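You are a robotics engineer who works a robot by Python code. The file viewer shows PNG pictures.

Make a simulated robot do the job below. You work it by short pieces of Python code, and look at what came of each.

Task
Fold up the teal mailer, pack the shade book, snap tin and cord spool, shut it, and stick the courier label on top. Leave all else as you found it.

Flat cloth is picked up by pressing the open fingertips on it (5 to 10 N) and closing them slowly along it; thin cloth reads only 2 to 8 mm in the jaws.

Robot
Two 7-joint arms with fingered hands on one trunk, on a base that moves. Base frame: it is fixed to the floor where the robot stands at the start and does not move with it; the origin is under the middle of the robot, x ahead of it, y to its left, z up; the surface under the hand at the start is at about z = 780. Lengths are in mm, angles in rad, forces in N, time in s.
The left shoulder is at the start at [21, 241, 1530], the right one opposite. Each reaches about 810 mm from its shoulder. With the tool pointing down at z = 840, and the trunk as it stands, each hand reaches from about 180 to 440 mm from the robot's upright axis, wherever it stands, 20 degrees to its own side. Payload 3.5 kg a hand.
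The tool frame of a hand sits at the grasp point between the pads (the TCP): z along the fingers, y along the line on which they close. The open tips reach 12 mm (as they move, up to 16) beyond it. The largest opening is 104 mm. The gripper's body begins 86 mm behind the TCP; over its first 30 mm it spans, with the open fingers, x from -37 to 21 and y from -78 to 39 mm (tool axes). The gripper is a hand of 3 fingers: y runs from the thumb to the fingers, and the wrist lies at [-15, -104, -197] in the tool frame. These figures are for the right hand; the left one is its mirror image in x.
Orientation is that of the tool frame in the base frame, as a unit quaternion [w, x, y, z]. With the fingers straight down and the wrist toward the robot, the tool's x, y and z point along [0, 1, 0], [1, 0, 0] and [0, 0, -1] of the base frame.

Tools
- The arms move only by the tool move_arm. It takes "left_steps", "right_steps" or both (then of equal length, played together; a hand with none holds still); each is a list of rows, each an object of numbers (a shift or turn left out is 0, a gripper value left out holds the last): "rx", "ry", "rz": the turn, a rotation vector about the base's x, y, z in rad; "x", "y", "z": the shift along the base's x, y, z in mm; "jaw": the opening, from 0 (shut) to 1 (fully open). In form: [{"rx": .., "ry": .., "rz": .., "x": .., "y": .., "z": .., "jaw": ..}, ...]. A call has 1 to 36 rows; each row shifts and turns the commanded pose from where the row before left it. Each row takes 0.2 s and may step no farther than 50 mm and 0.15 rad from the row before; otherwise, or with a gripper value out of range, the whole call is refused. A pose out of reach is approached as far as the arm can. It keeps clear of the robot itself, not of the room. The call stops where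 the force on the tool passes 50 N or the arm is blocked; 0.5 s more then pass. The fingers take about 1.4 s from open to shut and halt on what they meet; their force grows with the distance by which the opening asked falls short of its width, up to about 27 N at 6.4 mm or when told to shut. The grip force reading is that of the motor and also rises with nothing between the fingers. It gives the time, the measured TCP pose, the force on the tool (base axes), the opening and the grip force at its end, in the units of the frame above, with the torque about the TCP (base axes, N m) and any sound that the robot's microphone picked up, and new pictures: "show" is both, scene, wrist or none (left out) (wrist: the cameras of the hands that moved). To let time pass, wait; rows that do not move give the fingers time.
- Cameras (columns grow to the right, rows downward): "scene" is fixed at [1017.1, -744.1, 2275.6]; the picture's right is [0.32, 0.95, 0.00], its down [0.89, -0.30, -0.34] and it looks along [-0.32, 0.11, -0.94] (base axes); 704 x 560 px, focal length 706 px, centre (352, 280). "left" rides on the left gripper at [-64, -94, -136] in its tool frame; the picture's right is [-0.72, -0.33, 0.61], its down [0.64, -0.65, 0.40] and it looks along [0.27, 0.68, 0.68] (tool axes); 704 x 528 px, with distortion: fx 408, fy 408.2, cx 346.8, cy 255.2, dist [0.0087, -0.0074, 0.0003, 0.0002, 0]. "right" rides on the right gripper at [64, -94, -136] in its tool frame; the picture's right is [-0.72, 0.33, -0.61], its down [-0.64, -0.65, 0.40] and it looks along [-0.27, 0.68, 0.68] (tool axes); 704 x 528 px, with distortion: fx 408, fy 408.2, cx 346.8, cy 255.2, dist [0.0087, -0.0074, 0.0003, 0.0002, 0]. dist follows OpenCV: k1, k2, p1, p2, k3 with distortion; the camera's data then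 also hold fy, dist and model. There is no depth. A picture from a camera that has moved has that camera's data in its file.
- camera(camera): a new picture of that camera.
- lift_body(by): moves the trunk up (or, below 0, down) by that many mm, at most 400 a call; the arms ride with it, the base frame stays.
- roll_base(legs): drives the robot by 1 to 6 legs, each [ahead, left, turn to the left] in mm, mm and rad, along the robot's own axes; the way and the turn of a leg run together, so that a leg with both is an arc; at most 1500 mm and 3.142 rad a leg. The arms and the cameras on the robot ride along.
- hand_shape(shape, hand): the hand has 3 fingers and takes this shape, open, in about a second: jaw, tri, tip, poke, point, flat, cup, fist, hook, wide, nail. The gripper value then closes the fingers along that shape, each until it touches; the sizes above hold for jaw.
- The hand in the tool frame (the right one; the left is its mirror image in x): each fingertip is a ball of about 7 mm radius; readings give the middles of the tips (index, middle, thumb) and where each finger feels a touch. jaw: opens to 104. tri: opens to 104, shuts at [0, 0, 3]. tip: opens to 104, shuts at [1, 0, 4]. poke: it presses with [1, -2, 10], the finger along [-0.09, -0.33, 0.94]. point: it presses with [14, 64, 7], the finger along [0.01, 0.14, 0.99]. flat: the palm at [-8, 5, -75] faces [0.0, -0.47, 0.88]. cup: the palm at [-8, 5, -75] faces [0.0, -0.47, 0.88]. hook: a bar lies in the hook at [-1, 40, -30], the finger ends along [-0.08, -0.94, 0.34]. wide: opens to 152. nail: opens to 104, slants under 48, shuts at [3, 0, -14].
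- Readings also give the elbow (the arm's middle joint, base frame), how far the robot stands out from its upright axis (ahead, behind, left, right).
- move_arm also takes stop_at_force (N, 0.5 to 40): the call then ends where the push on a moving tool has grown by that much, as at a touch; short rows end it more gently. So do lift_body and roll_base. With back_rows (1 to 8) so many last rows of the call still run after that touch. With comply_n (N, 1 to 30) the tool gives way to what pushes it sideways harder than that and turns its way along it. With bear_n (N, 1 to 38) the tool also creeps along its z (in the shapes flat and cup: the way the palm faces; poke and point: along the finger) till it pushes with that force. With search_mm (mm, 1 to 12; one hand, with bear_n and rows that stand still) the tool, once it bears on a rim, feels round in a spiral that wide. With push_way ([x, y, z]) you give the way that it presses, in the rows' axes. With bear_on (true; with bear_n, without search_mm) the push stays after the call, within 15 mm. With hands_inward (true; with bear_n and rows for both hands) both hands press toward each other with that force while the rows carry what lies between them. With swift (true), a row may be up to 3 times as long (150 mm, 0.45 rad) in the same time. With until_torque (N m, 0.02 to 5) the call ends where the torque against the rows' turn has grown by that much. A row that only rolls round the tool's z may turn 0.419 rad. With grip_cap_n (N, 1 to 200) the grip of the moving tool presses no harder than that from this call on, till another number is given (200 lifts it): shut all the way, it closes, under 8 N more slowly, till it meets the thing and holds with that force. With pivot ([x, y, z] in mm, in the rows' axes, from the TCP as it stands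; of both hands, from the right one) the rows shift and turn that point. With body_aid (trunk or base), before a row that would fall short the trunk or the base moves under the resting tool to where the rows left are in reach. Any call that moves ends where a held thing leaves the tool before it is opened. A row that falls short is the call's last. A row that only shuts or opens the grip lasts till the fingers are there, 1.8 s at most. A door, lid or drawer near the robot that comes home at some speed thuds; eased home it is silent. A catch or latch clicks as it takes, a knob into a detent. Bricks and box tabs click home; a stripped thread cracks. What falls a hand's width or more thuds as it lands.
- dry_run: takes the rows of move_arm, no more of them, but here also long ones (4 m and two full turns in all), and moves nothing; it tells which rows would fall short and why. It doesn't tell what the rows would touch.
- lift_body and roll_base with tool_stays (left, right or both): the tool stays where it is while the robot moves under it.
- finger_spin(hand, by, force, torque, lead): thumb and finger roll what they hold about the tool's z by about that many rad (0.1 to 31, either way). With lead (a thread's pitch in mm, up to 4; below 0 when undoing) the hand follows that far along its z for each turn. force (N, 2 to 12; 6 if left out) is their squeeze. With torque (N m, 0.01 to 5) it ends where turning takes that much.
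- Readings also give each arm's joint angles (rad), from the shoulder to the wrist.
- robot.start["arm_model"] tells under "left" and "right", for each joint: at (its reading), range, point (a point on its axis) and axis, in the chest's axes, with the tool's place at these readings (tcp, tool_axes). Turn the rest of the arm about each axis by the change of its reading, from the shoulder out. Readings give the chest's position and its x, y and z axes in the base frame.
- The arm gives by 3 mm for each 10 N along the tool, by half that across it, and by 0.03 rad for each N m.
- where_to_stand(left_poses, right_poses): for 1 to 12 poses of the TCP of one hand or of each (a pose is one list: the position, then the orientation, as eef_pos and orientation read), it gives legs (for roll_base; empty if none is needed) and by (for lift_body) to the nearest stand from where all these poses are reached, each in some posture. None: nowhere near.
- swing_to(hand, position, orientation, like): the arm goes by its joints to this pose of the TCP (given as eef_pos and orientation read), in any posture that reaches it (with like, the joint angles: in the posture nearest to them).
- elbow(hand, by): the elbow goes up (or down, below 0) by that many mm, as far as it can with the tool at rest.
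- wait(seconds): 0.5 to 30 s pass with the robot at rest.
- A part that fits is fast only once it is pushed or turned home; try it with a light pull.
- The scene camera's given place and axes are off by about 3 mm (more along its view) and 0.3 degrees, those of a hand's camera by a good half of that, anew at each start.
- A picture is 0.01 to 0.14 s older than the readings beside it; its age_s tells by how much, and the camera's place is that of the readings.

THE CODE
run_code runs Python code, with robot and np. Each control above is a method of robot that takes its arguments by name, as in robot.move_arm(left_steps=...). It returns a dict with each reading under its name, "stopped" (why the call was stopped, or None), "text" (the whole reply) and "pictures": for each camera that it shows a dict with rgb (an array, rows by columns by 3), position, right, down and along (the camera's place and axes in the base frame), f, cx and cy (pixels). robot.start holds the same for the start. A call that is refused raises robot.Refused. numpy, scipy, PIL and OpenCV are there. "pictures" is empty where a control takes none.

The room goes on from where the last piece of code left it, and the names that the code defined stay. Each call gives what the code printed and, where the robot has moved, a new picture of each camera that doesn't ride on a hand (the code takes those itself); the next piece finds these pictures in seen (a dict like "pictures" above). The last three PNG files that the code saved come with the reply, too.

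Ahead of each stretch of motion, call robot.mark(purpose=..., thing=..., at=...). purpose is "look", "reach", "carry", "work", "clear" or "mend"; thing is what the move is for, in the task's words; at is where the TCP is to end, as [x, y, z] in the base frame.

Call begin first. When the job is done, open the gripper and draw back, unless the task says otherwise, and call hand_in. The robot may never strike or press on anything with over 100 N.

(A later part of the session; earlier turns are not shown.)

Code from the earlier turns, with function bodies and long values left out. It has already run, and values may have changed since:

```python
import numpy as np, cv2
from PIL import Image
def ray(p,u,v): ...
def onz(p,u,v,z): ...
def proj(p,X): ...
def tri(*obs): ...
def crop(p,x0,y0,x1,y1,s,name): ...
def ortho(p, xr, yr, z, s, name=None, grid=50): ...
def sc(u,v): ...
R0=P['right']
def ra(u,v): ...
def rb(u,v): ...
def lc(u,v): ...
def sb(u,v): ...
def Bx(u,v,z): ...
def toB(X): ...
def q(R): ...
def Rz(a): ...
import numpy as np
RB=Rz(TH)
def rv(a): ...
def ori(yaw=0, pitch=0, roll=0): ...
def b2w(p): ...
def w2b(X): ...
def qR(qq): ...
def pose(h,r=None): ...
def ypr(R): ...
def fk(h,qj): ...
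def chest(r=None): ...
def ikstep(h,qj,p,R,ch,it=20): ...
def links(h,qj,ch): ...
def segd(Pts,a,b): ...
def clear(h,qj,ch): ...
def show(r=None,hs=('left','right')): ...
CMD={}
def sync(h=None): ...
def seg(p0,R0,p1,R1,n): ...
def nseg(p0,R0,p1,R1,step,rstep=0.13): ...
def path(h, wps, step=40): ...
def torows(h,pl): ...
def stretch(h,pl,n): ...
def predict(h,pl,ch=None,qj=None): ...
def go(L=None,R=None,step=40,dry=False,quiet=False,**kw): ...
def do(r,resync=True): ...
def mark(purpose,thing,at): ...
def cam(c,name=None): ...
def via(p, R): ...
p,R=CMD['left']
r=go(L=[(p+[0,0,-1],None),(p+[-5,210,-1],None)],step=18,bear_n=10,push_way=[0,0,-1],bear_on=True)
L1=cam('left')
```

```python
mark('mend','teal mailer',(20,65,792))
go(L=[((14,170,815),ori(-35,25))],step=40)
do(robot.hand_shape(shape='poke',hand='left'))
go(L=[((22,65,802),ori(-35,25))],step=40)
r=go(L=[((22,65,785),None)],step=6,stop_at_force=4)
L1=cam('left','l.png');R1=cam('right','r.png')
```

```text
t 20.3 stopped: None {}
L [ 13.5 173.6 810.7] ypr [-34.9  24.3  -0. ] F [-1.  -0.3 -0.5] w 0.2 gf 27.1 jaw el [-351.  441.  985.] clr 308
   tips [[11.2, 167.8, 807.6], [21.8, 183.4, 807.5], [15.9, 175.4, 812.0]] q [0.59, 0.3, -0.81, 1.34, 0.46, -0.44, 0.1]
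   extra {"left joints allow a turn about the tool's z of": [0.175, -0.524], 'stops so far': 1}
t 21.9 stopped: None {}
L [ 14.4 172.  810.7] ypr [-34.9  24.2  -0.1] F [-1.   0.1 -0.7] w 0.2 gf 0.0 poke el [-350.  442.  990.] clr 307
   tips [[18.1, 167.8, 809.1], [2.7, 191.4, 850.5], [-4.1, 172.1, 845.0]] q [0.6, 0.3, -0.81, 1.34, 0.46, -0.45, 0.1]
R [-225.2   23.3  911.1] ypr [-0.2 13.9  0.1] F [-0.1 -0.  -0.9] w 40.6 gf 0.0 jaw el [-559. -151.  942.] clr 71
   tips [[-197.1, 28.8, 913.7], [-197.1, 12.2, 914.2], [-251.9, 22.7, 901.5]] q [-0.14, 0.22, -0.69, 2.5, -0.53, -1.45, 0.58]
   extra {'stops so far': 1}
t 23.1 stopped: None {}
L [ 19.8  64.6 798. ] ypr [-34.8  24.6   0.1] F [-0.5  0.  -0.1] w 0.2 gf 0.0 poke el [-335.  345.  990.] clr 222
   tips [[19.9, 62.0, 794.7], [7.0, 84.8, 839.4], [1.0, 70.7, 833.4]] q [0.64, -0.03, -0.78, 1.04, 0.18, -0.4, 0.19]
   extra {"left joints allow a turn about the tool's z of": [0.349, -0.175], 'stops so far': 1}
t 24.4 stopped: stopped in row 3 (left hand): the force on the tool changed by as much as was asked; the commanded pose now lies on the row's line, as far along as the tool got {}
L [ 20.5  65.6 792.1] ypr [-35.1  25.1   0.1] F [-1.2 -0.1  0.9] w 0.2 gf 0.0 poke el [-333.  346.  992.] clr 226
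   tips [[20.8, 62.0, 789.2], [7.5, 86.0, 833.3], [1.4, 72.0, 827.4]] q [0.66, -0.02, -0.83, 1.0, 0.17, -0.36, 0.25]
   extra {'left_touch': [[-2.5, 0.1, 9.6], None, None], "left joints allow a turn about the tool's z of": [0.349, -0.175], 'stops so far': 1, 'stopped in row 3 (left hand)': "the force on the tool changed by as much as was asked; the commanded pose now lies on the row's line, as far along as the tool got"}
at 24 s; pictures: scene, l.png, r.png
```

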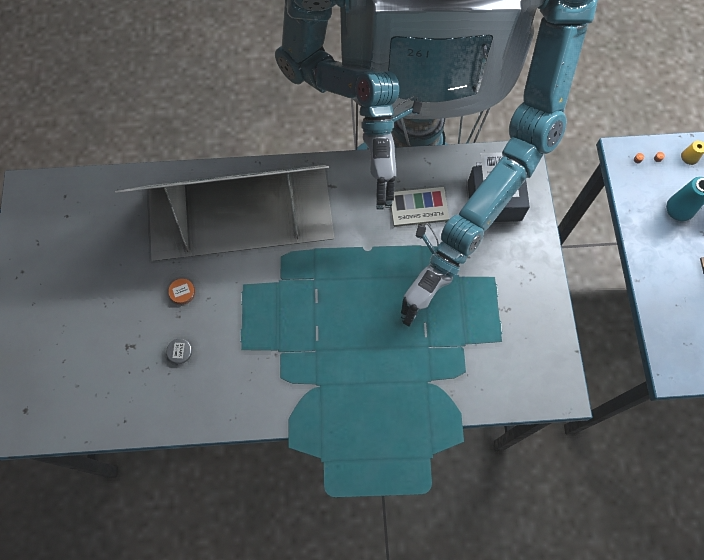

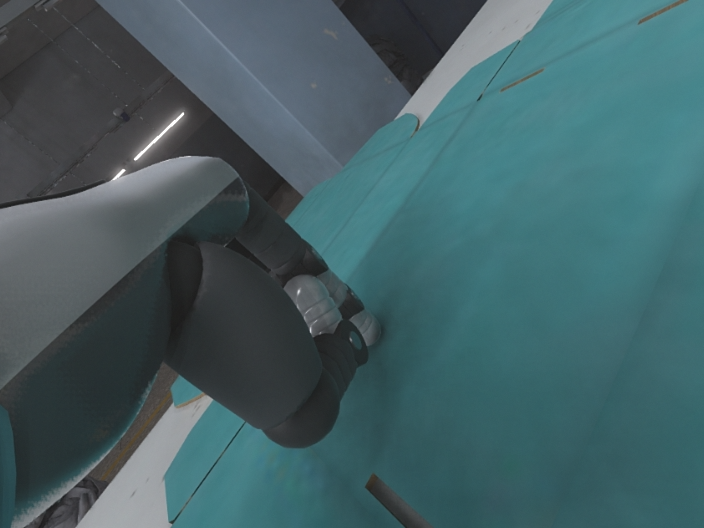

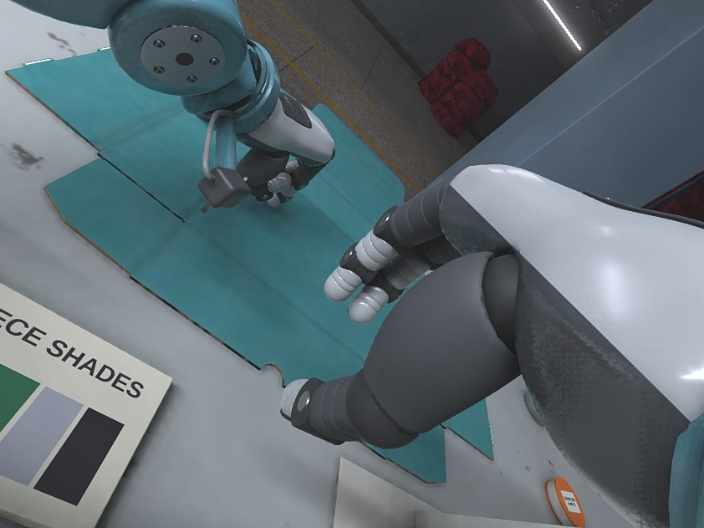

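```python
mark('carry','teal mailer',(18,285,791))
p,R=CMD['left']
r=go(L=[(p+[0,0,-1],None),(p+[-3,222,-1],None)],step=18,bear_n=8,push_way=[0,0,-1],bear_on=True)
```

```text
t 27.7 stopped: None {}
L [ 18.4 286.4 790.7] ypr [-35.1  25.6  -0.2] F [-0.3 -2.4  8.1] w 0.2 gf 0.0 poke el [-336.  534. 1044.] clr 418
   tips [[17.6, 284.4, 787.2], [5.2, 307.1, 831.7], [-0.8, 293.0, 825.8]] q [0.78, 0.64, -1.2, 1.28, 0.77, -0.09, 0.2]
   extra {'left_still pressing with': 8, 'left_touch': [[-4.8, 1.3, 10.6], None, None], "left joints allow a turn about the tool's z of": [0.0, 0.0], 'stops so far': 1}
at 28 s; pictures: scene
```

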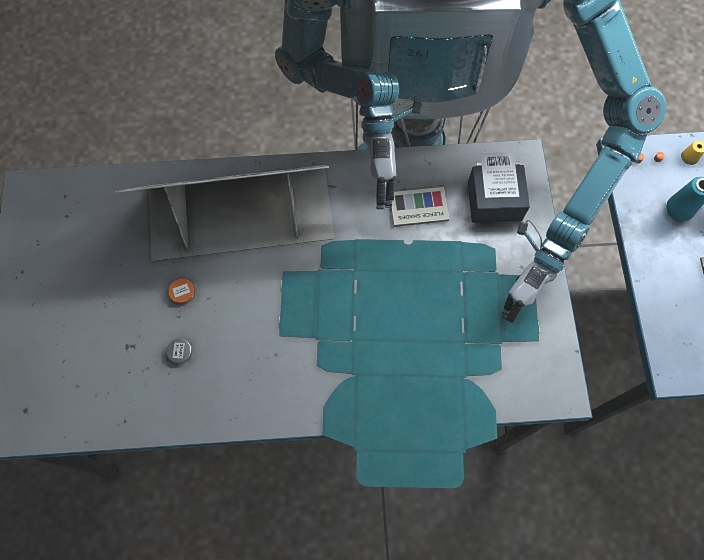

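```python
print(r['left_fingertips'],r['left_touch'])
L1=cam('left');R1=cam('right','r.png');S1=cam('scene')
crop(L1,250,200,450,420,5,'l.png')
def orthoB(p,ur,vr,z,s,name=None,grid=50):
    p2=dict(p);p2['position']=w2b(p['position'])
    for k in ('right','down','along'): p2[k]=RB.T@p[k]
    return ortho(p2,ur,vr,z,s,name,grid)
orthoB(S1,(-250,420),(-260,480),782,1.6,'a.png');
```

```text
[[-2.0, -1.1, 3.4], [9.3, -2.8, -46.8], [-5.7, -2.5, -40.1]] [[-4.8, 1.3, 10.6], None, None]
at 28 s; pictures: r.png, l.png, a.png
```

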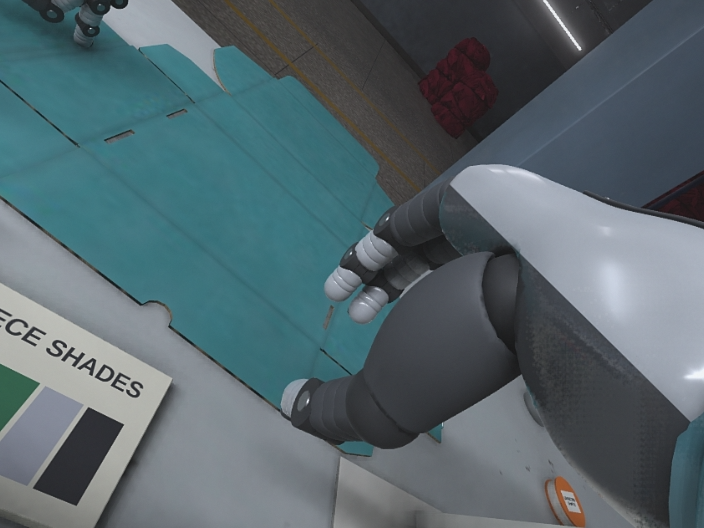

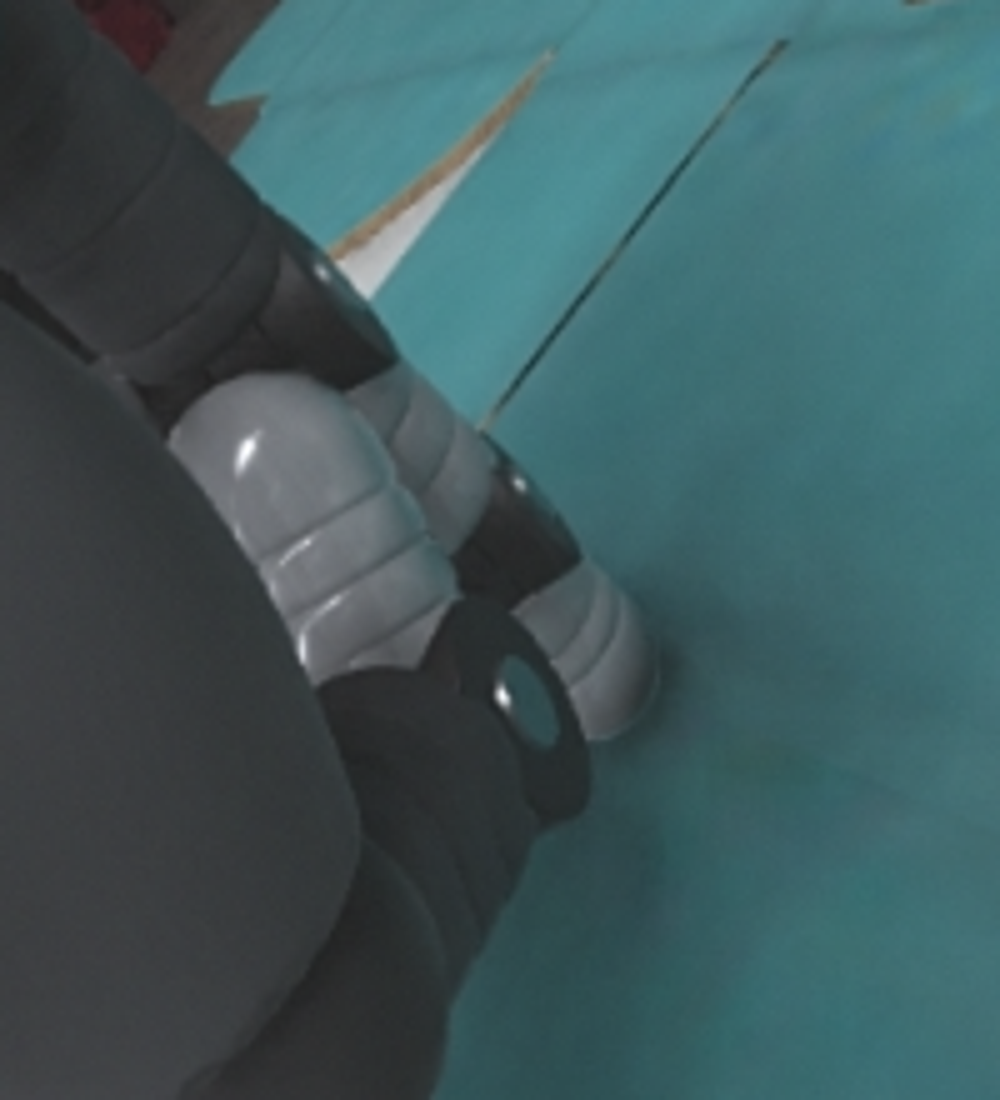

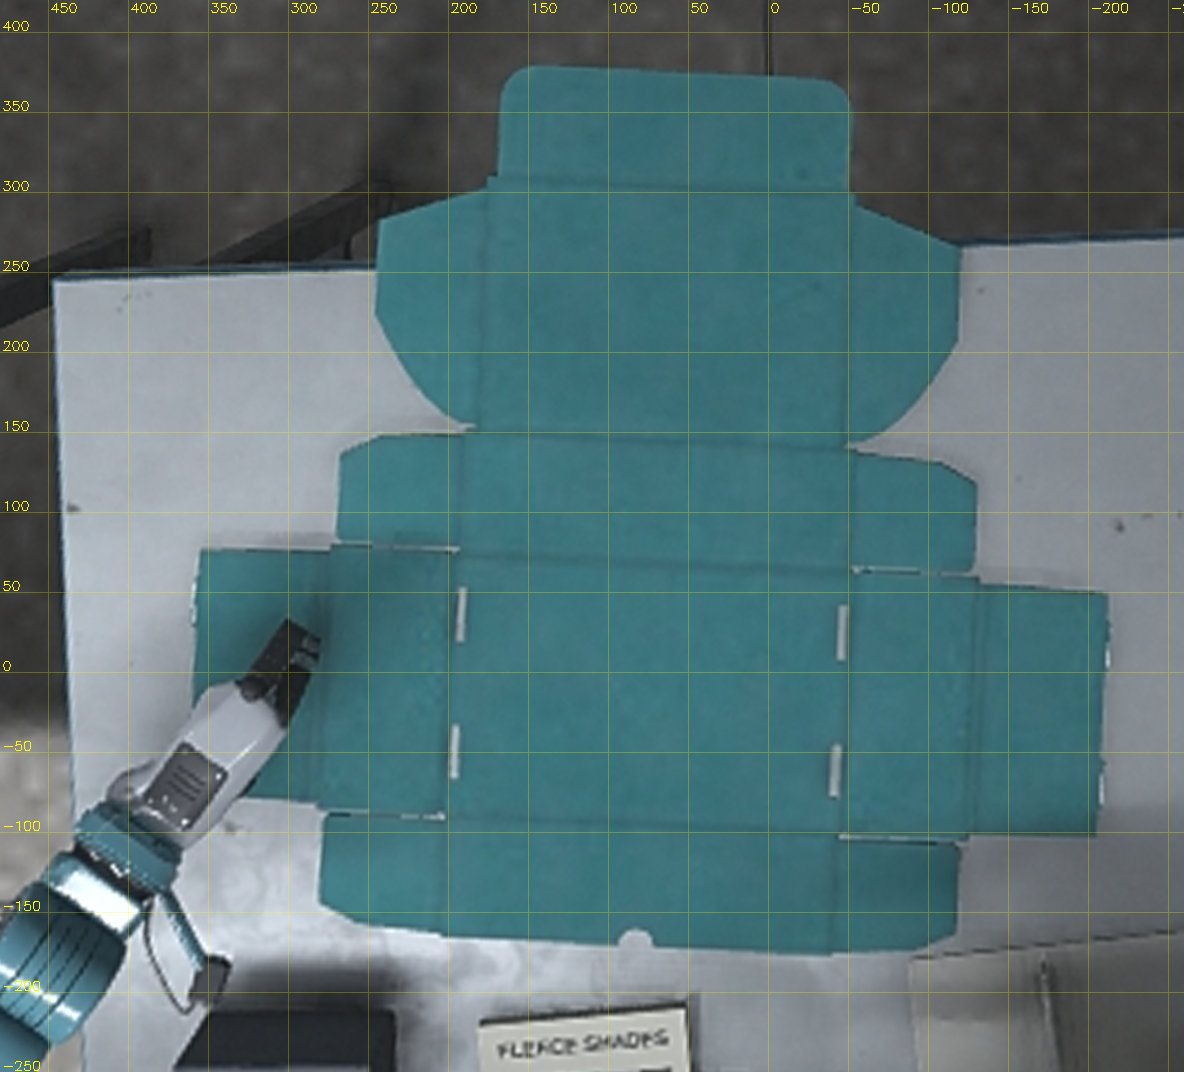

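```python
mark('carry','teal mailer',(28,410,791))
p,R=CMD['left']
go(L=[(p,ori(-42,42)),(p+[10,120,0],None)],step=18,dry=True)
r=go(L=[(p,ori(-42,42)),(p+[10,120,0],None)],step=15,bear_n=4,push_way=[0,0,-1],bear_on=True)
print(r['left_fingertips'])
```

```text
left pred clr [430, 442, 453, 469, 486, 502, 519, 529, 528, 528] maxerr 0 elbow [-314.  529. 1065.] q [ 0.95  0.64 -1.71  0.64  0.65  0.87  0.66] sh-wr 569
10 rows; every row is in reach
left fingertips at the last pose, as now bent (base frame): [[734.0, -164.0, 783.0], [726.0, -129.0, 819.0], [715.0, -140.0, 815.0]]
t 30.6 stopped: None {}
L [ 28.4 407.6 789.8] ypr [-41.9  41.8  -0. ] F [ 0.5 -2.2  4. ] w 0.2 gf 0.0 poke el [-316.  530. 1060.] clr 528
   tips [[28.8, 404.1, 787.2], [9.8, 436.8, 822.8], [3.3, 422.5, 818.0]] q [0.94, 0.64, -1.65, 0.64, 0.59, 0.86, 0.68]
   extra {'left_still pressing with': 4, 'left_touch': [[-1.8, -3.4, 6.9], None, None], "left joints allow a turn about the tool's z of": [0.175, -0.698], 'stops so far': 1}
[[-2.3, 0.2, 3.7], [9.3, -2.8, -46.8], [-5.7, -2.5, -40.1]]
at 31 s; pictures: scene
```

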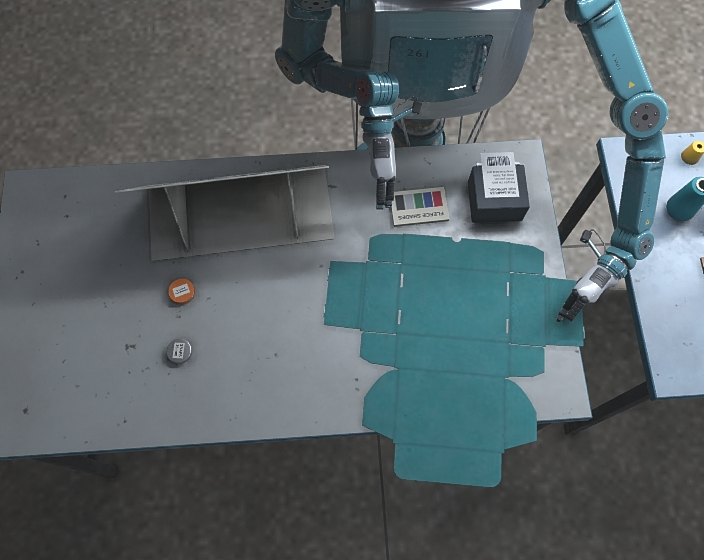

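```python
S1=cam('scene');R1=cam('right','r.png');L1=cam('left')
orthoB(S1,(-250,420),(-150,520),782,1.7,'a.png');
orthoB(R0,(-170,170),(80,300),782,3.5,'b.png',10);
```

```text
at 31 s; pictures: r.png, a.png, b.png
```

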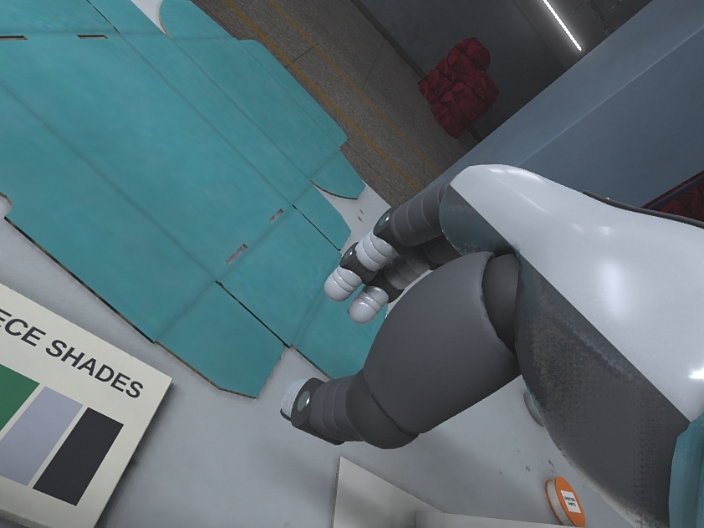

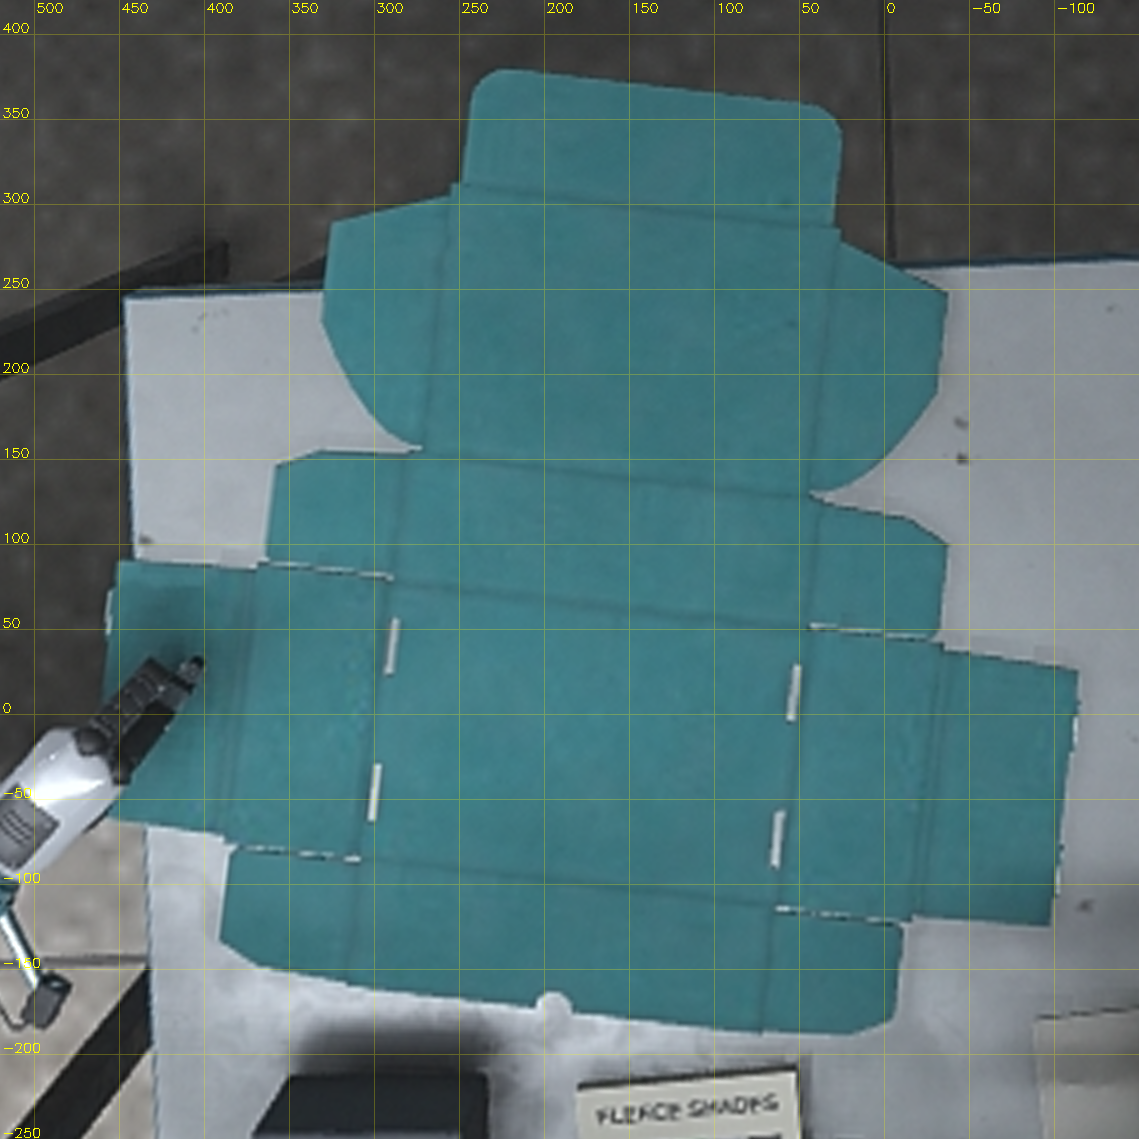

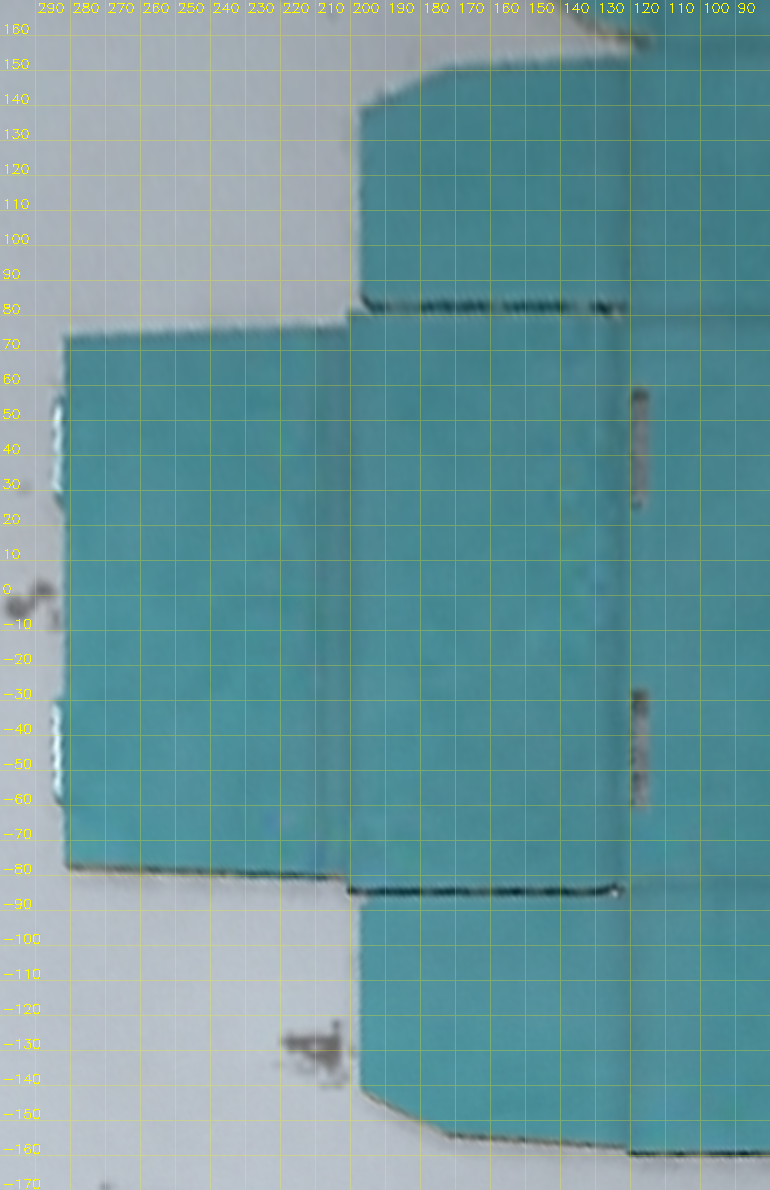

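```python
src2='''
BOX=dict(c=np.array([-16.9,176.3]),yaw=-6.6)
def bx(u,v,z):
    A=Rz(np.radians(BOX['yaw'])); return np.array([BOX['c'][0],BOX['c'][1],0])+A@np.array([u,v,z],float)
def tobx(p):
    A=Rz(np.radians(BOX['yaw'])); return A.T@(np.array(p,float)-np.array([BOX['c'][0],BOX['c'][1],0]))
def bo(yaw=0,pitch=0,roll=0): return ori(yaw+BOX['yaw'],pitch,roll)
def mir(P_,s): return [(a,b*s) for a,b in P_]
def model(A):
    # fold angles in degrees; returns dict of polygons in B frame
    Z=781.2;out={}
    def H(pt,ax,ang):
        pt=np.array([pt[0],pt[1],0.]);Rr=rv(np.array([ax[0],ax[1],0.])*np.radians(ang));return (Rr,pt-Rr@pt)
    def mul(a,b): return (a[0]@b[0],a[0]@b[1]+a[1])
    def put(n,T,Pl):
        Q=np.array([[a,b,0.] for a,b in Pl])@T[0].T+T[1]; out[n]=np.array([bx(x,y,z+Z) for x,y,z in Q])
    I=(np.eye(3),np.zeros(3));g=lambda k:A.get(k,0)
    put('base',I,[(-81,-126),(81,-126),(81,126),(-81,126)])
    Tf=H((-81,0),(0,1),g('F'));put('F',Tf,[(-81,-122.5),(-157.5,-122.5),(-157.5,122.5),(-81,122.5)])
    Tb=H((81,0),(0,-1),g('B'));put('B',Tb,[(81,-122.5),(158,-122.5),(158,122.5),(81,122.5)])
    Tl=mul(Tb,H((158,0),(0,-1),g('lid')));put('lid',Tl,[(158,-115),(317,-115),(317,115),(158,115)])
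    put('tuck',mul(Tl,H((317,0),(0,-1),g('tuck'))),[(317,-110),(370,-110),(383,-104),(388,-90),(388,90),(383,104),(370,110),(317,110)])
    for s,n in ((1,'L'),(-1,'R')):
        ear=[(83.5,122.5),(83.5,199),(139,199),(152,174),(155.5,122.5)]
        put('eF'+n,mul(Tf,H((0,122.5*s),(s,0),g('eF'+n))),[(-a,b*s) for a,b in ear])
        put('eB'+n,mul(Tb,H((0,122.5*s),(s,0),g('eB'+n))),mir(ear,s))
        To=H((0,126*s),(s,0),g('o'+n));put('o'+n,To,mir([(-81,126),(81,126),(81,203),(-81,203)],s))
        Ts=mul(To,H((0,203*s),(s,0),g('s'+n)));Ti=mul(Ts,H((0,210*s),(s,0),g('i'+n)))
        put('i'+n,Ti,mir([(-78.5,210),(78.5,210),(75.5,283.5),(-75.5,283.5)],s))
        put('d'+n,mul(Tl,H((0,115*s),(s,0),g('d'+n))),mir([(161,115),(166,132),(190,162),(230,186),(288,186),(309,115)],s))
        for t in (1,-1): put('slot'+n+str(t),I,mir([(26*t,117),(60*t,117),(60*t,121.5),(26*t,121.5)],s))
    return out
def pB(p,X): return proj(p,np.array([b2w(x) for x in np.atleast_2d(X)]))
def overlay(p,A,name,box=None,s=2,keys=None,pts=None):
    h,w=p['rgb'].shape[:2];x0,y0,x1,y1=box or (0,0,w,h)
    im=np.array(Image.fromarray(p['rgb']).crop((x0,y0,x1,y1)).resize((int((x1-x0)*s),int((y1-y0)*s)),Image.BICUBIC))
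    f=lambda uv:((uv-[x0,y0]+0.5)*s-0.5)
    if A is not None:
      for n,Q in model(A).items():
        if keys and n not in keys: continue
        for i in range(len(Q)):
            S=np.linspace(Q[i],Q[(i+1)%len(Q)],12);Wd=np.array([b2w(x) for x in S])-p['position']
            ok=(Wd@p['along'])>0.55*np.linalg.norm(Wd,axis=1)
            uv=f(pB(p,S))
            for k in range(11):
                if ok[k] and ok[k+1]: cv2.line(im,tuple(int(round(v)) for v in uv[k]),tuple(int(round(v)) for v in uv[k+1]),(255,60,60),1,cv2.LINE_AA)
    for X in (pts or []):
        uv=f(pB(p,X))[0];cv2.circle(im,(int(uv[0]),int(uv[1])),3,(255,255,0),-1)
    Image.fromarray(im).save(name)
def triB(*obs):
    X,e=tri(*obs);return w2b(X).round(1),e
def onB(p,u,v,z): return w2b(onz(p,u,v,z))
'''
open('lib2.py','w').write(src2);exec(src2)
overlay(S1,{},'a.png',(300,210,620,510),4)
p,R=CMD['left']
tgt=bx(18,48,800);Rt=bo(-65,0,0);Rt=rv([0,-np.radians(8),0])@Rt  # lean the hand so the wrist is nearer
# keep the closing line level
y=Rt[:,1];Rt=rv(np.cross(y,[y[0],y[1],0]/np.hypot(y[0],y[1])))@Rt;print(ypr(Rt))
go(L=[(p+[0,0,12],None),(bx(18,110,830),Rt),(tgt,Rt)],dry=True)
```

```text
[-71.8   0.    7.6]
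left pred clr [530, 530, 530, 516, 494, 471, 449, 426, 403, 381] maxerr 0 elbow [-210.  412. 1196.] q [ 1.61  0.19 -2.55  1.05  0.2   0.3   1.38] sh-wr 531
10 rows; every row is in reach
left fingertips at the last pose, as now bent (base frame): [[659.0, -333.0, 794.0], [663.0, -331.0, 845.0], [649.0, -331.0, 837.0]]
at 31 s; pictures: scene, a.png
```

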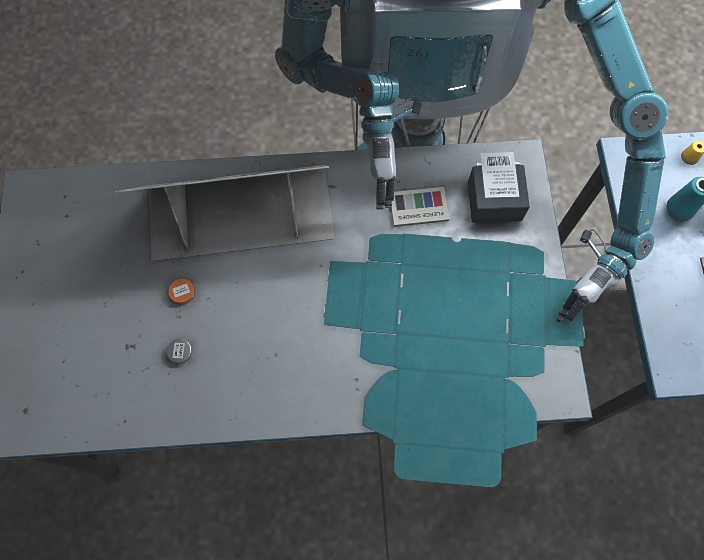

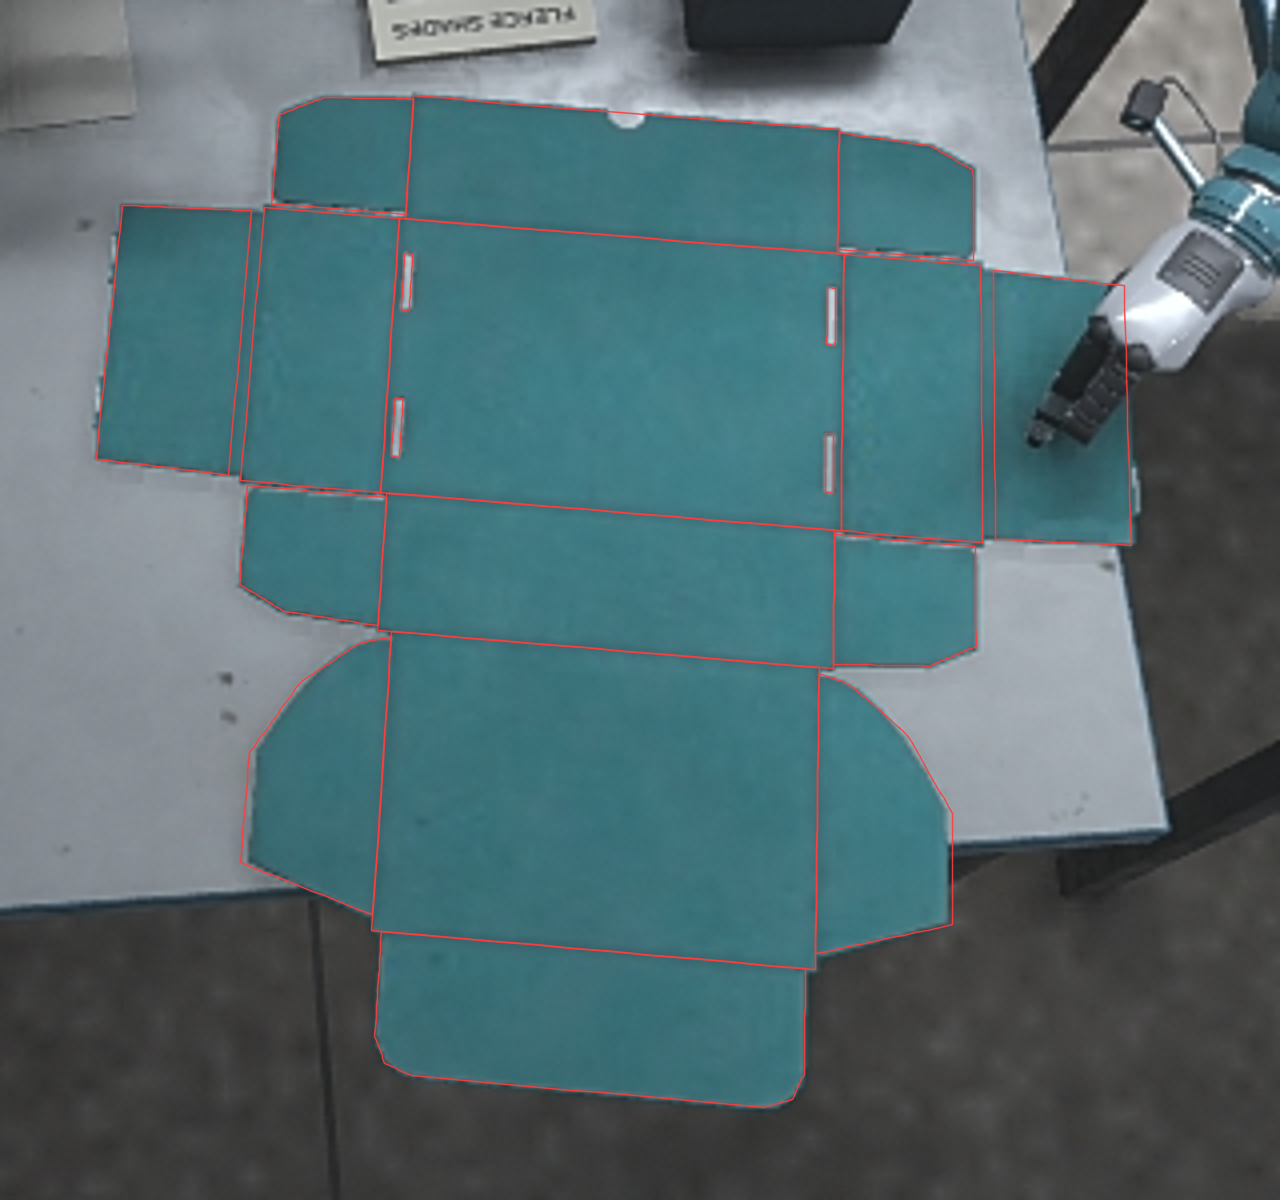

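```python
mark('reach','teal mailer',tgt)
go(L=[(p+[0,0,14],None),(bx(18,110,830),Rt)],step=40)
do(robot.hand_shape(shape='jaw',hand='left'))
go(L=[(bx(18,48,803),Rt)],step=35)
r=go(L=[(bx(18,48,785),None)],step=6,stop_at_force=4)
```

```text
t 32.7 stopped: None {}
L [ 12.9 285.8 826.8] ypr [-71.7  -0.5   8. ] F [-0.1  0.3  0.7] w 0.2 gf 0.0 poke el [-219.  461. 1223.] clr 427
   tips [[10.4, 285.2, 823.8], [14.7, 288.9, 874.5], [1.5, 284.3, 865.7]] q [1.7, 0.34, -2.55, 1.14, 0.11, 0.35, 1.39]
   extra {"left joints allow a turn about the tool's z of": [0.698, -2.967], 'stops so far': 1}
t 33.6 stopped: None {}
L [ 12.5 285.6 827.1] ypr [-71.6  -0.4   7.9] F [-0.4 -0.   0.7] w 93.8 gf 0.0 jaw el [-219.  461. 1223.] clr 427
   tips [[25.8, 231.8, 822.2], [39.3, 240.9, 823.9], [-4.4, 339.5, 824.3]] q [1.7, 0.34, -2.55, 1.14, 0.11, 0.35, 1.39]
R [-225.2   23.4  911.1] ypr [-0.2 13.9  0.1] F [ 0.4 -0.5 -0.4] w 40.6 gf 0.2 jaw el [-556. -151.  940.] clr 71
   tips [[-197.1, 28.9, 913.7], [-197.1, 12.3, 914.2], [-251.9, 22.8, 901.5]] q [-0.13, 0.22, -0.69, 2.5, -0.53, -1.46, 0.58]
   extra {'stops so far': 1}
t 34.6 stopped: None {}
L [  7.5 221.3 804.9] ypr [-71.8  -0.    7.6] F [-0.2  1.   0.5] w 101.9 gf 0.0 jaw el [-209.  421. 1193.] clr 380
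   tips [[20.8, 164.4, 801.4], [37.3, 168.7, 802.0], [-11.2, 278.4, 802.5]] q [1.59, 0.22, -2.46, 1.05, -0.06, 0.29, 1.58]
   extra {"left joints allow a turn about the tool's z of": [0.524, -2.618], 'stops so far': 1}
t 35.9 stopped: stopped in row 3 (left hand): the force on the tool changed by as much as was asked; the commanded pose now lies on the row's line, as far along as the tool got {}
L [  6.8 221.7 793.6] ypr [-71.7   0.1   7.6] F [-0.3 -0.9 -0.5] w 101.3 gf 0.1 jaw el [-213.  421. 1183.] clr 382
   tips [[20.3, 164.7, 790.2], [36.7, 169.1, 790.8], [-11.5, 277.9, 790.9]] q [1.55, 0.21, -2.44, 1.01, -0.07, 0.3, 1.56]
   extra {'left_touch': [None, [6.8, 61.4, 11.6], None], "left joints allow a turn about the tool's z of": [0.524, -2.618], 'stops so far': 1, 'stopped in row 3 (left hand)': "the force on the tool changed by as much as was asked; the commanded pose now lies on the row's line, as far along as the tool got"}
at 36 s; pictures: scene
```

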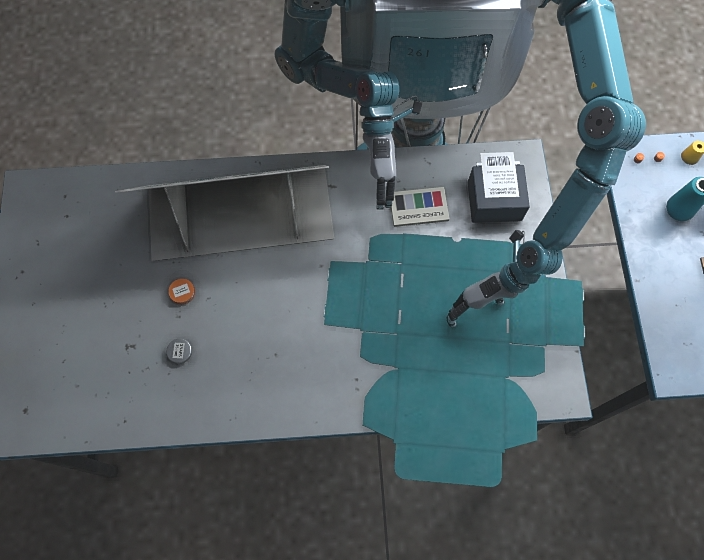

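```python
p,R=CMD['left']
mark('carry','teal mailer',p+[20,8,0])
r=go(L=[(p+[0,0,-1.5],None),(p+[0,0,-1.5],None),(p+[20,8,-1.5],None)],step=8,bear_n=5,push_way=[0,0,-1],bear_on=True)
mark('reach','front wall of the mailer',(-185,110,800))
do(robot.hand_shape(shape='nail',hand='right'),False)
S1=cam('scene');R1=cam('right','r.png')
overlay(S1,{},'a.png',(300,210,620,510),3)
```

```text
t 37.4 stopped: None {}
L [ 26.  227.4 792.9] ypr [-71.9   0.6   7.4] F [-2.2 -1.   6.1] w 104.0 gf 0.0 jaw el [-214.  410. 1165.] clr 400
   tips [[39.2, 170.3, 790.1], [54.0, 172.4, 791.1], [7.0, 284.8, 790.9]] q [1.5, 0.19, -2.41, 0.84, -0.06, 0.42, 1.53]
   extra {'left_still pressing with': 5, 'left_touch': [None, [6.6, 63.5, 11.6], [-0.5, -59.9, 8.3]], "left joints allow a turn about the tool's z of": [0.175, -2.443], 'stops so far': 1}
t 38.3 stopped: None {}
L [ 26.5 227.4 792.8] ypr [-71.9   0.6   7.6] F [-0.6 -1.7  5.6] w 96.9 gf 0.0 jaw el [-214.  410. 1165.] clr 399
   tips [[39.7, 170.4, 789.9], [56.4, 173.1, 790.8], [8.1, 283.3, 790.9]] q [1.5, 0.19, -2.41, 0.84, -0.06, 0.42, 1.53]
R [-225.7   23.2  911.3] ypr [-0.2 13.9  0.2] F [ 0.4 -0.3  0. ] w 90.8 gf 0.1 nail el [-560. -156.  945.] clr 70
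   tips [[-170.4, 22.5, 923.2], [-239.9, 14.4, 952.6], [-281.3, 23.1, 895.5]] q [-0.14, 0.22, -0.69, 2.5, -0.53, -1.45, 0.59]
   extra {'left_still pressing with': 5, 'left_touch': [[-6.2, 58.7, 9.6], [7.1, 62.9, 10.8], [-1.7, -59.4, 8.5]], 'stops so far': 1}
at 39 s; pictures: scene, r.png, a.png
```

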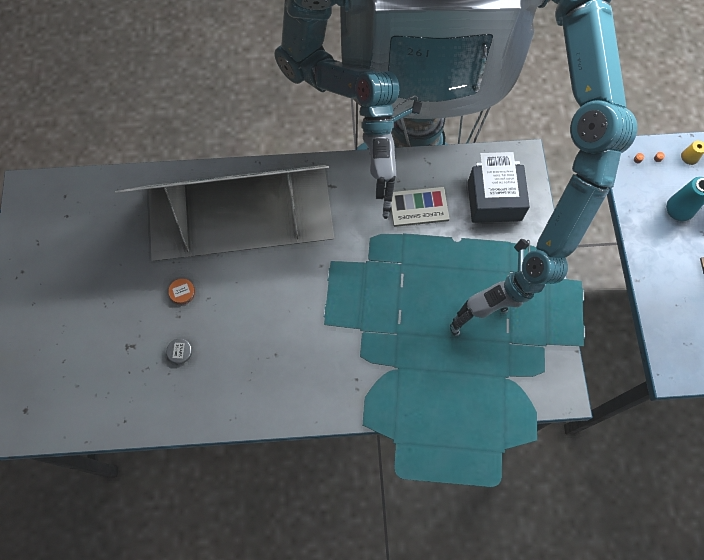

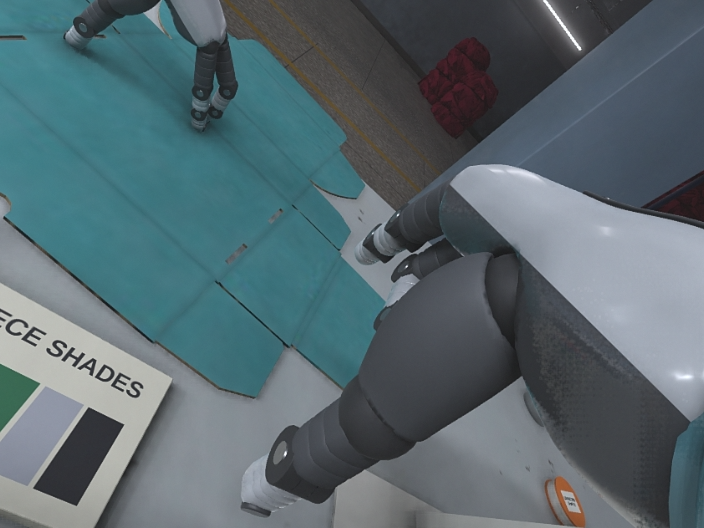

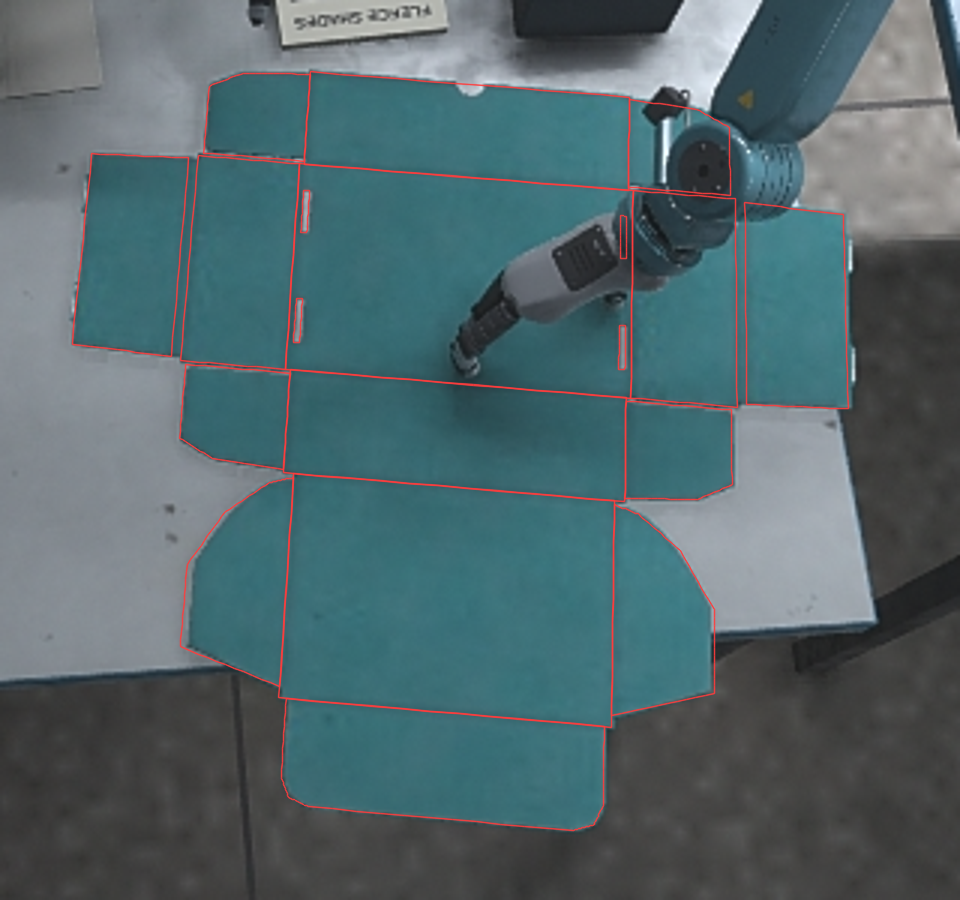

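```python
tg=bx(-143,-50,815)
go(R=[(tg,bo(0,0),0.36)],dry=True)
r=go(R=[(tg,bo(0,0),0.36)],step=30)
print(r['right_fingertips'])
R1=cam('right','r.png');L1=cam('left','l.png');S1=cam('scene')
crop(R1,230,230,430,480,4,'a.png')
```

```text
right pred clr [94, 118, 129, 130, 132] maxerr 0 elbow [-480.  -33.  947.] q [ 0.12 -0.19 -0.71  1.77 -0.58 -1.44  0.74] sh-wr 412
5 rows; every row is in reach
right fingertips at the last pose, as now bent (base frame): [[527.0, -384.0, 813.0], [466.0, -367.0, 862.0], [418.0, -336.0, 814.0]]
t 40.3 stopped: None {}
R [-165.5  143.9  815.5] ypr [-6.8  0.  -0.2] F [0.3 0.3 0.3] w 39.6 gf 0.1 nail el [-433.  -75.  946.] clr 90
   tips [[-140.6, 143.1, 829.8], [-170.5, 136.0, 862.7], [-194.1, 148.6, 831.0]] q [0.29, -0.03, -0.9, 1.77, -0.42, -1.56, 0.96]
   extra {'left_still pressing with': 5, 'left_touch': [None, [7.2, 59.6, 11.6], None], "right joints allow a turn about the tool's z of": [0.0, -4.189], 'stops so far': 1}
[[2.1, 24.8, -14.3], [-8.6, -4.0, -47.2], [1.2, -29.0, -15.5]]
at 40 s; pictures: scene, r.png, l.png, a.png
```

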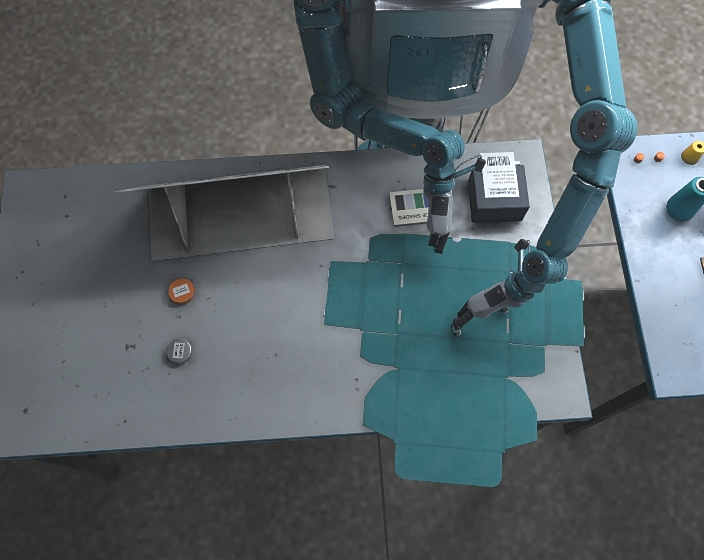

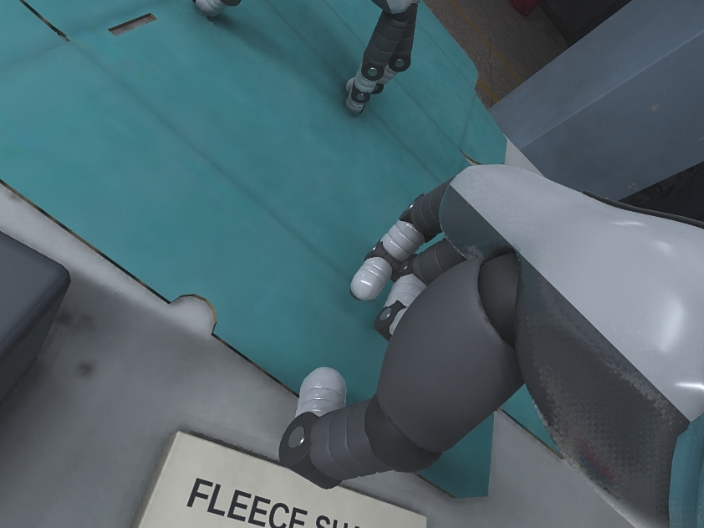

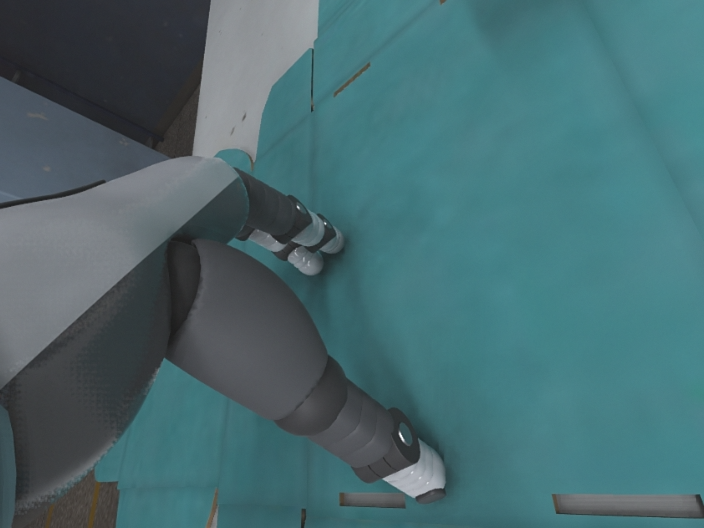

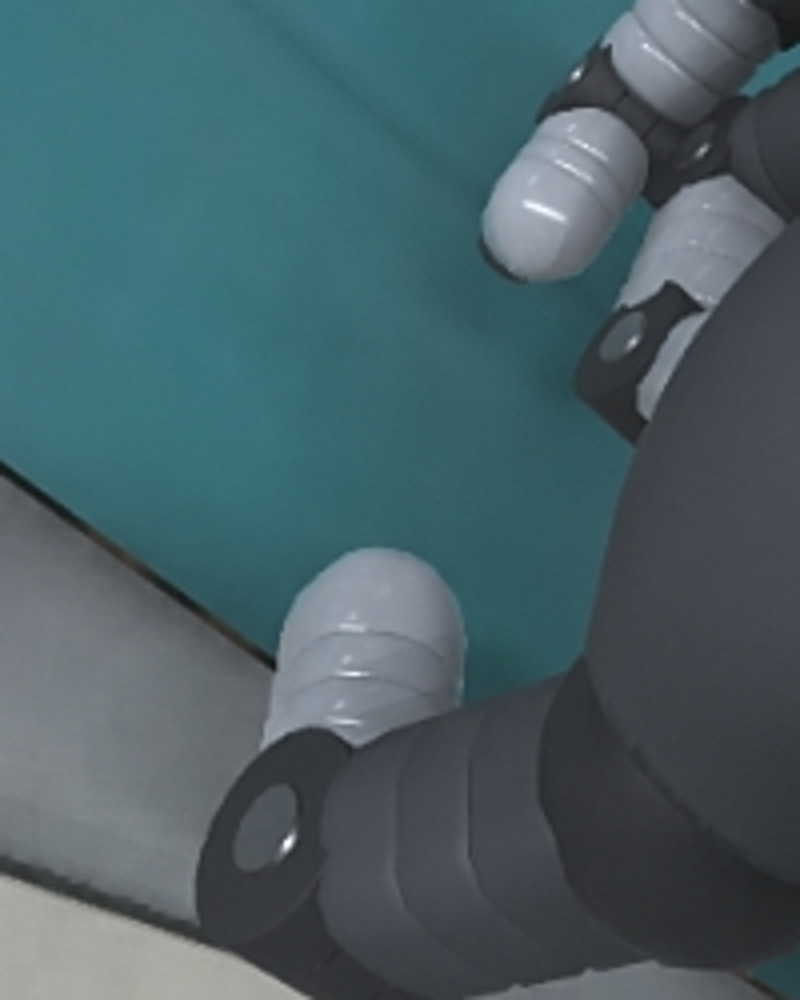

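```python
p,R=CMD['left']
mark('work','teal mailer',p)
go(L=[(p,None),(p,None),(p,None)],bear_n=15,push_way=[0,0,-1],bear_on=True)
TT=np.array([1.2,-29,-15.5])
def at(X,R,T): return np.array(X,float)-R@T
Rn=bo(0,10)
mark('reach','front wall of the mailer',at(bx(-166,-50,790),Rn,TT))
go(R=[(at(bx(-166,-50,798),Rn,TT),Rn)],step=20)
r=go(R=[(at(bx(-166,-50,784),Rn,TT),Rn)],step=3,stop_at_force=2.5)
print(tobx(pose('right')[0]+pose('right')[1]@np.array(r['right_fingertips'][2])))
R1=cam('right');crop(R1,230,300,430,528,4,'a.png')
```

```text
t 41.4 stopped: None {}
L [ 28.8 228.2 792. ] ypr [-71.5   1.2   7.8] F [-3.1  1.1 13.4] w 103.1 gf 0.1 jaw el [-217.  411. 1161.] clr 402
   tips [[42.3, 171.2, 789.7], [57.2, 175.8, 790.5], [9.9, 285.4, 788.6]] q [1.48, 0.19, -2.39, 0.82, -0.06, 0.42, 1.52]
   extra {'left_mean force': [-1.94, 1.72, 11.78], 'left_still pressing with': 15, 'left_touch': [None, [5.8, 60.2, 11.5], [-0.9, -59.4, 8.0]], 'right_mean force': [-0.12, -0.12, -0.09], "left joints allow a turn about the tool's z of": [0.175, -2.269], 'stops so far': 1}
t 43.0 stopped: None {}
R [-156.9  141.1  788.7] ypr [-6.7  9.8  0.3] F [-0.1  0.5 -0.2] w 36.6 gf 0.1 nail el [-449.  -93.  944.] clr 93
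   tips [[-134.8, 140.5, 807.0], [-169.8, 133.7, 834.5], [-185.5, 145.8, 799.7]] q [0.24, 0.02, -0.97, 1.69, -0.59, -1.36, 1.12]
   extra {'left_still pressing with': 15, 'left_touch': [None, [6.9, 63.4, 10.9], [-2.7, -63.8, 8.2]], "right joints allow a turn about the tool's z of": [0.175, -4.538], 'stops so far': 1}
t 44.3 stopped: stopped in row 3 (right hand): the force on the tool changed by as much as was asked; the commanded pose now lies on the row's line, as far along as the tool got {}
R [-155.9  140.5  785.7] ypr [-6.7  9.8  0.3] F [0.6 0.2 0.1] w 36.6 gf 0.0 nail el [-448.  -91.  941.] clr 93
   tips [[-133.8, 139.9, 804.0], [-168.8, 133.1, 831.5], [-184.5, 145.2, 796.7]] q [0.24, 0.02, -0.97, 1.68, -0.6, -1.36, 1.12]
   extra {'left_still pressing with': 15, 'left_touch': [[-6.2, 58.5, 9.5], [7.2, 64.5, 10.8], [-3.3, -62.2, 8.0]], "right joints allow a turn about the tool's z of": [0.175, -4.538], 'stops so far': 1, 'stopped in row 3 (right hand)': "the force on the tool changed by as much as was asked; the commanded pose now lies on the row's line, as far along as the tool got"}
[-162.91578651  -50.13372759  796.73239885]
at 45 s; pictures: scene, a.png
```

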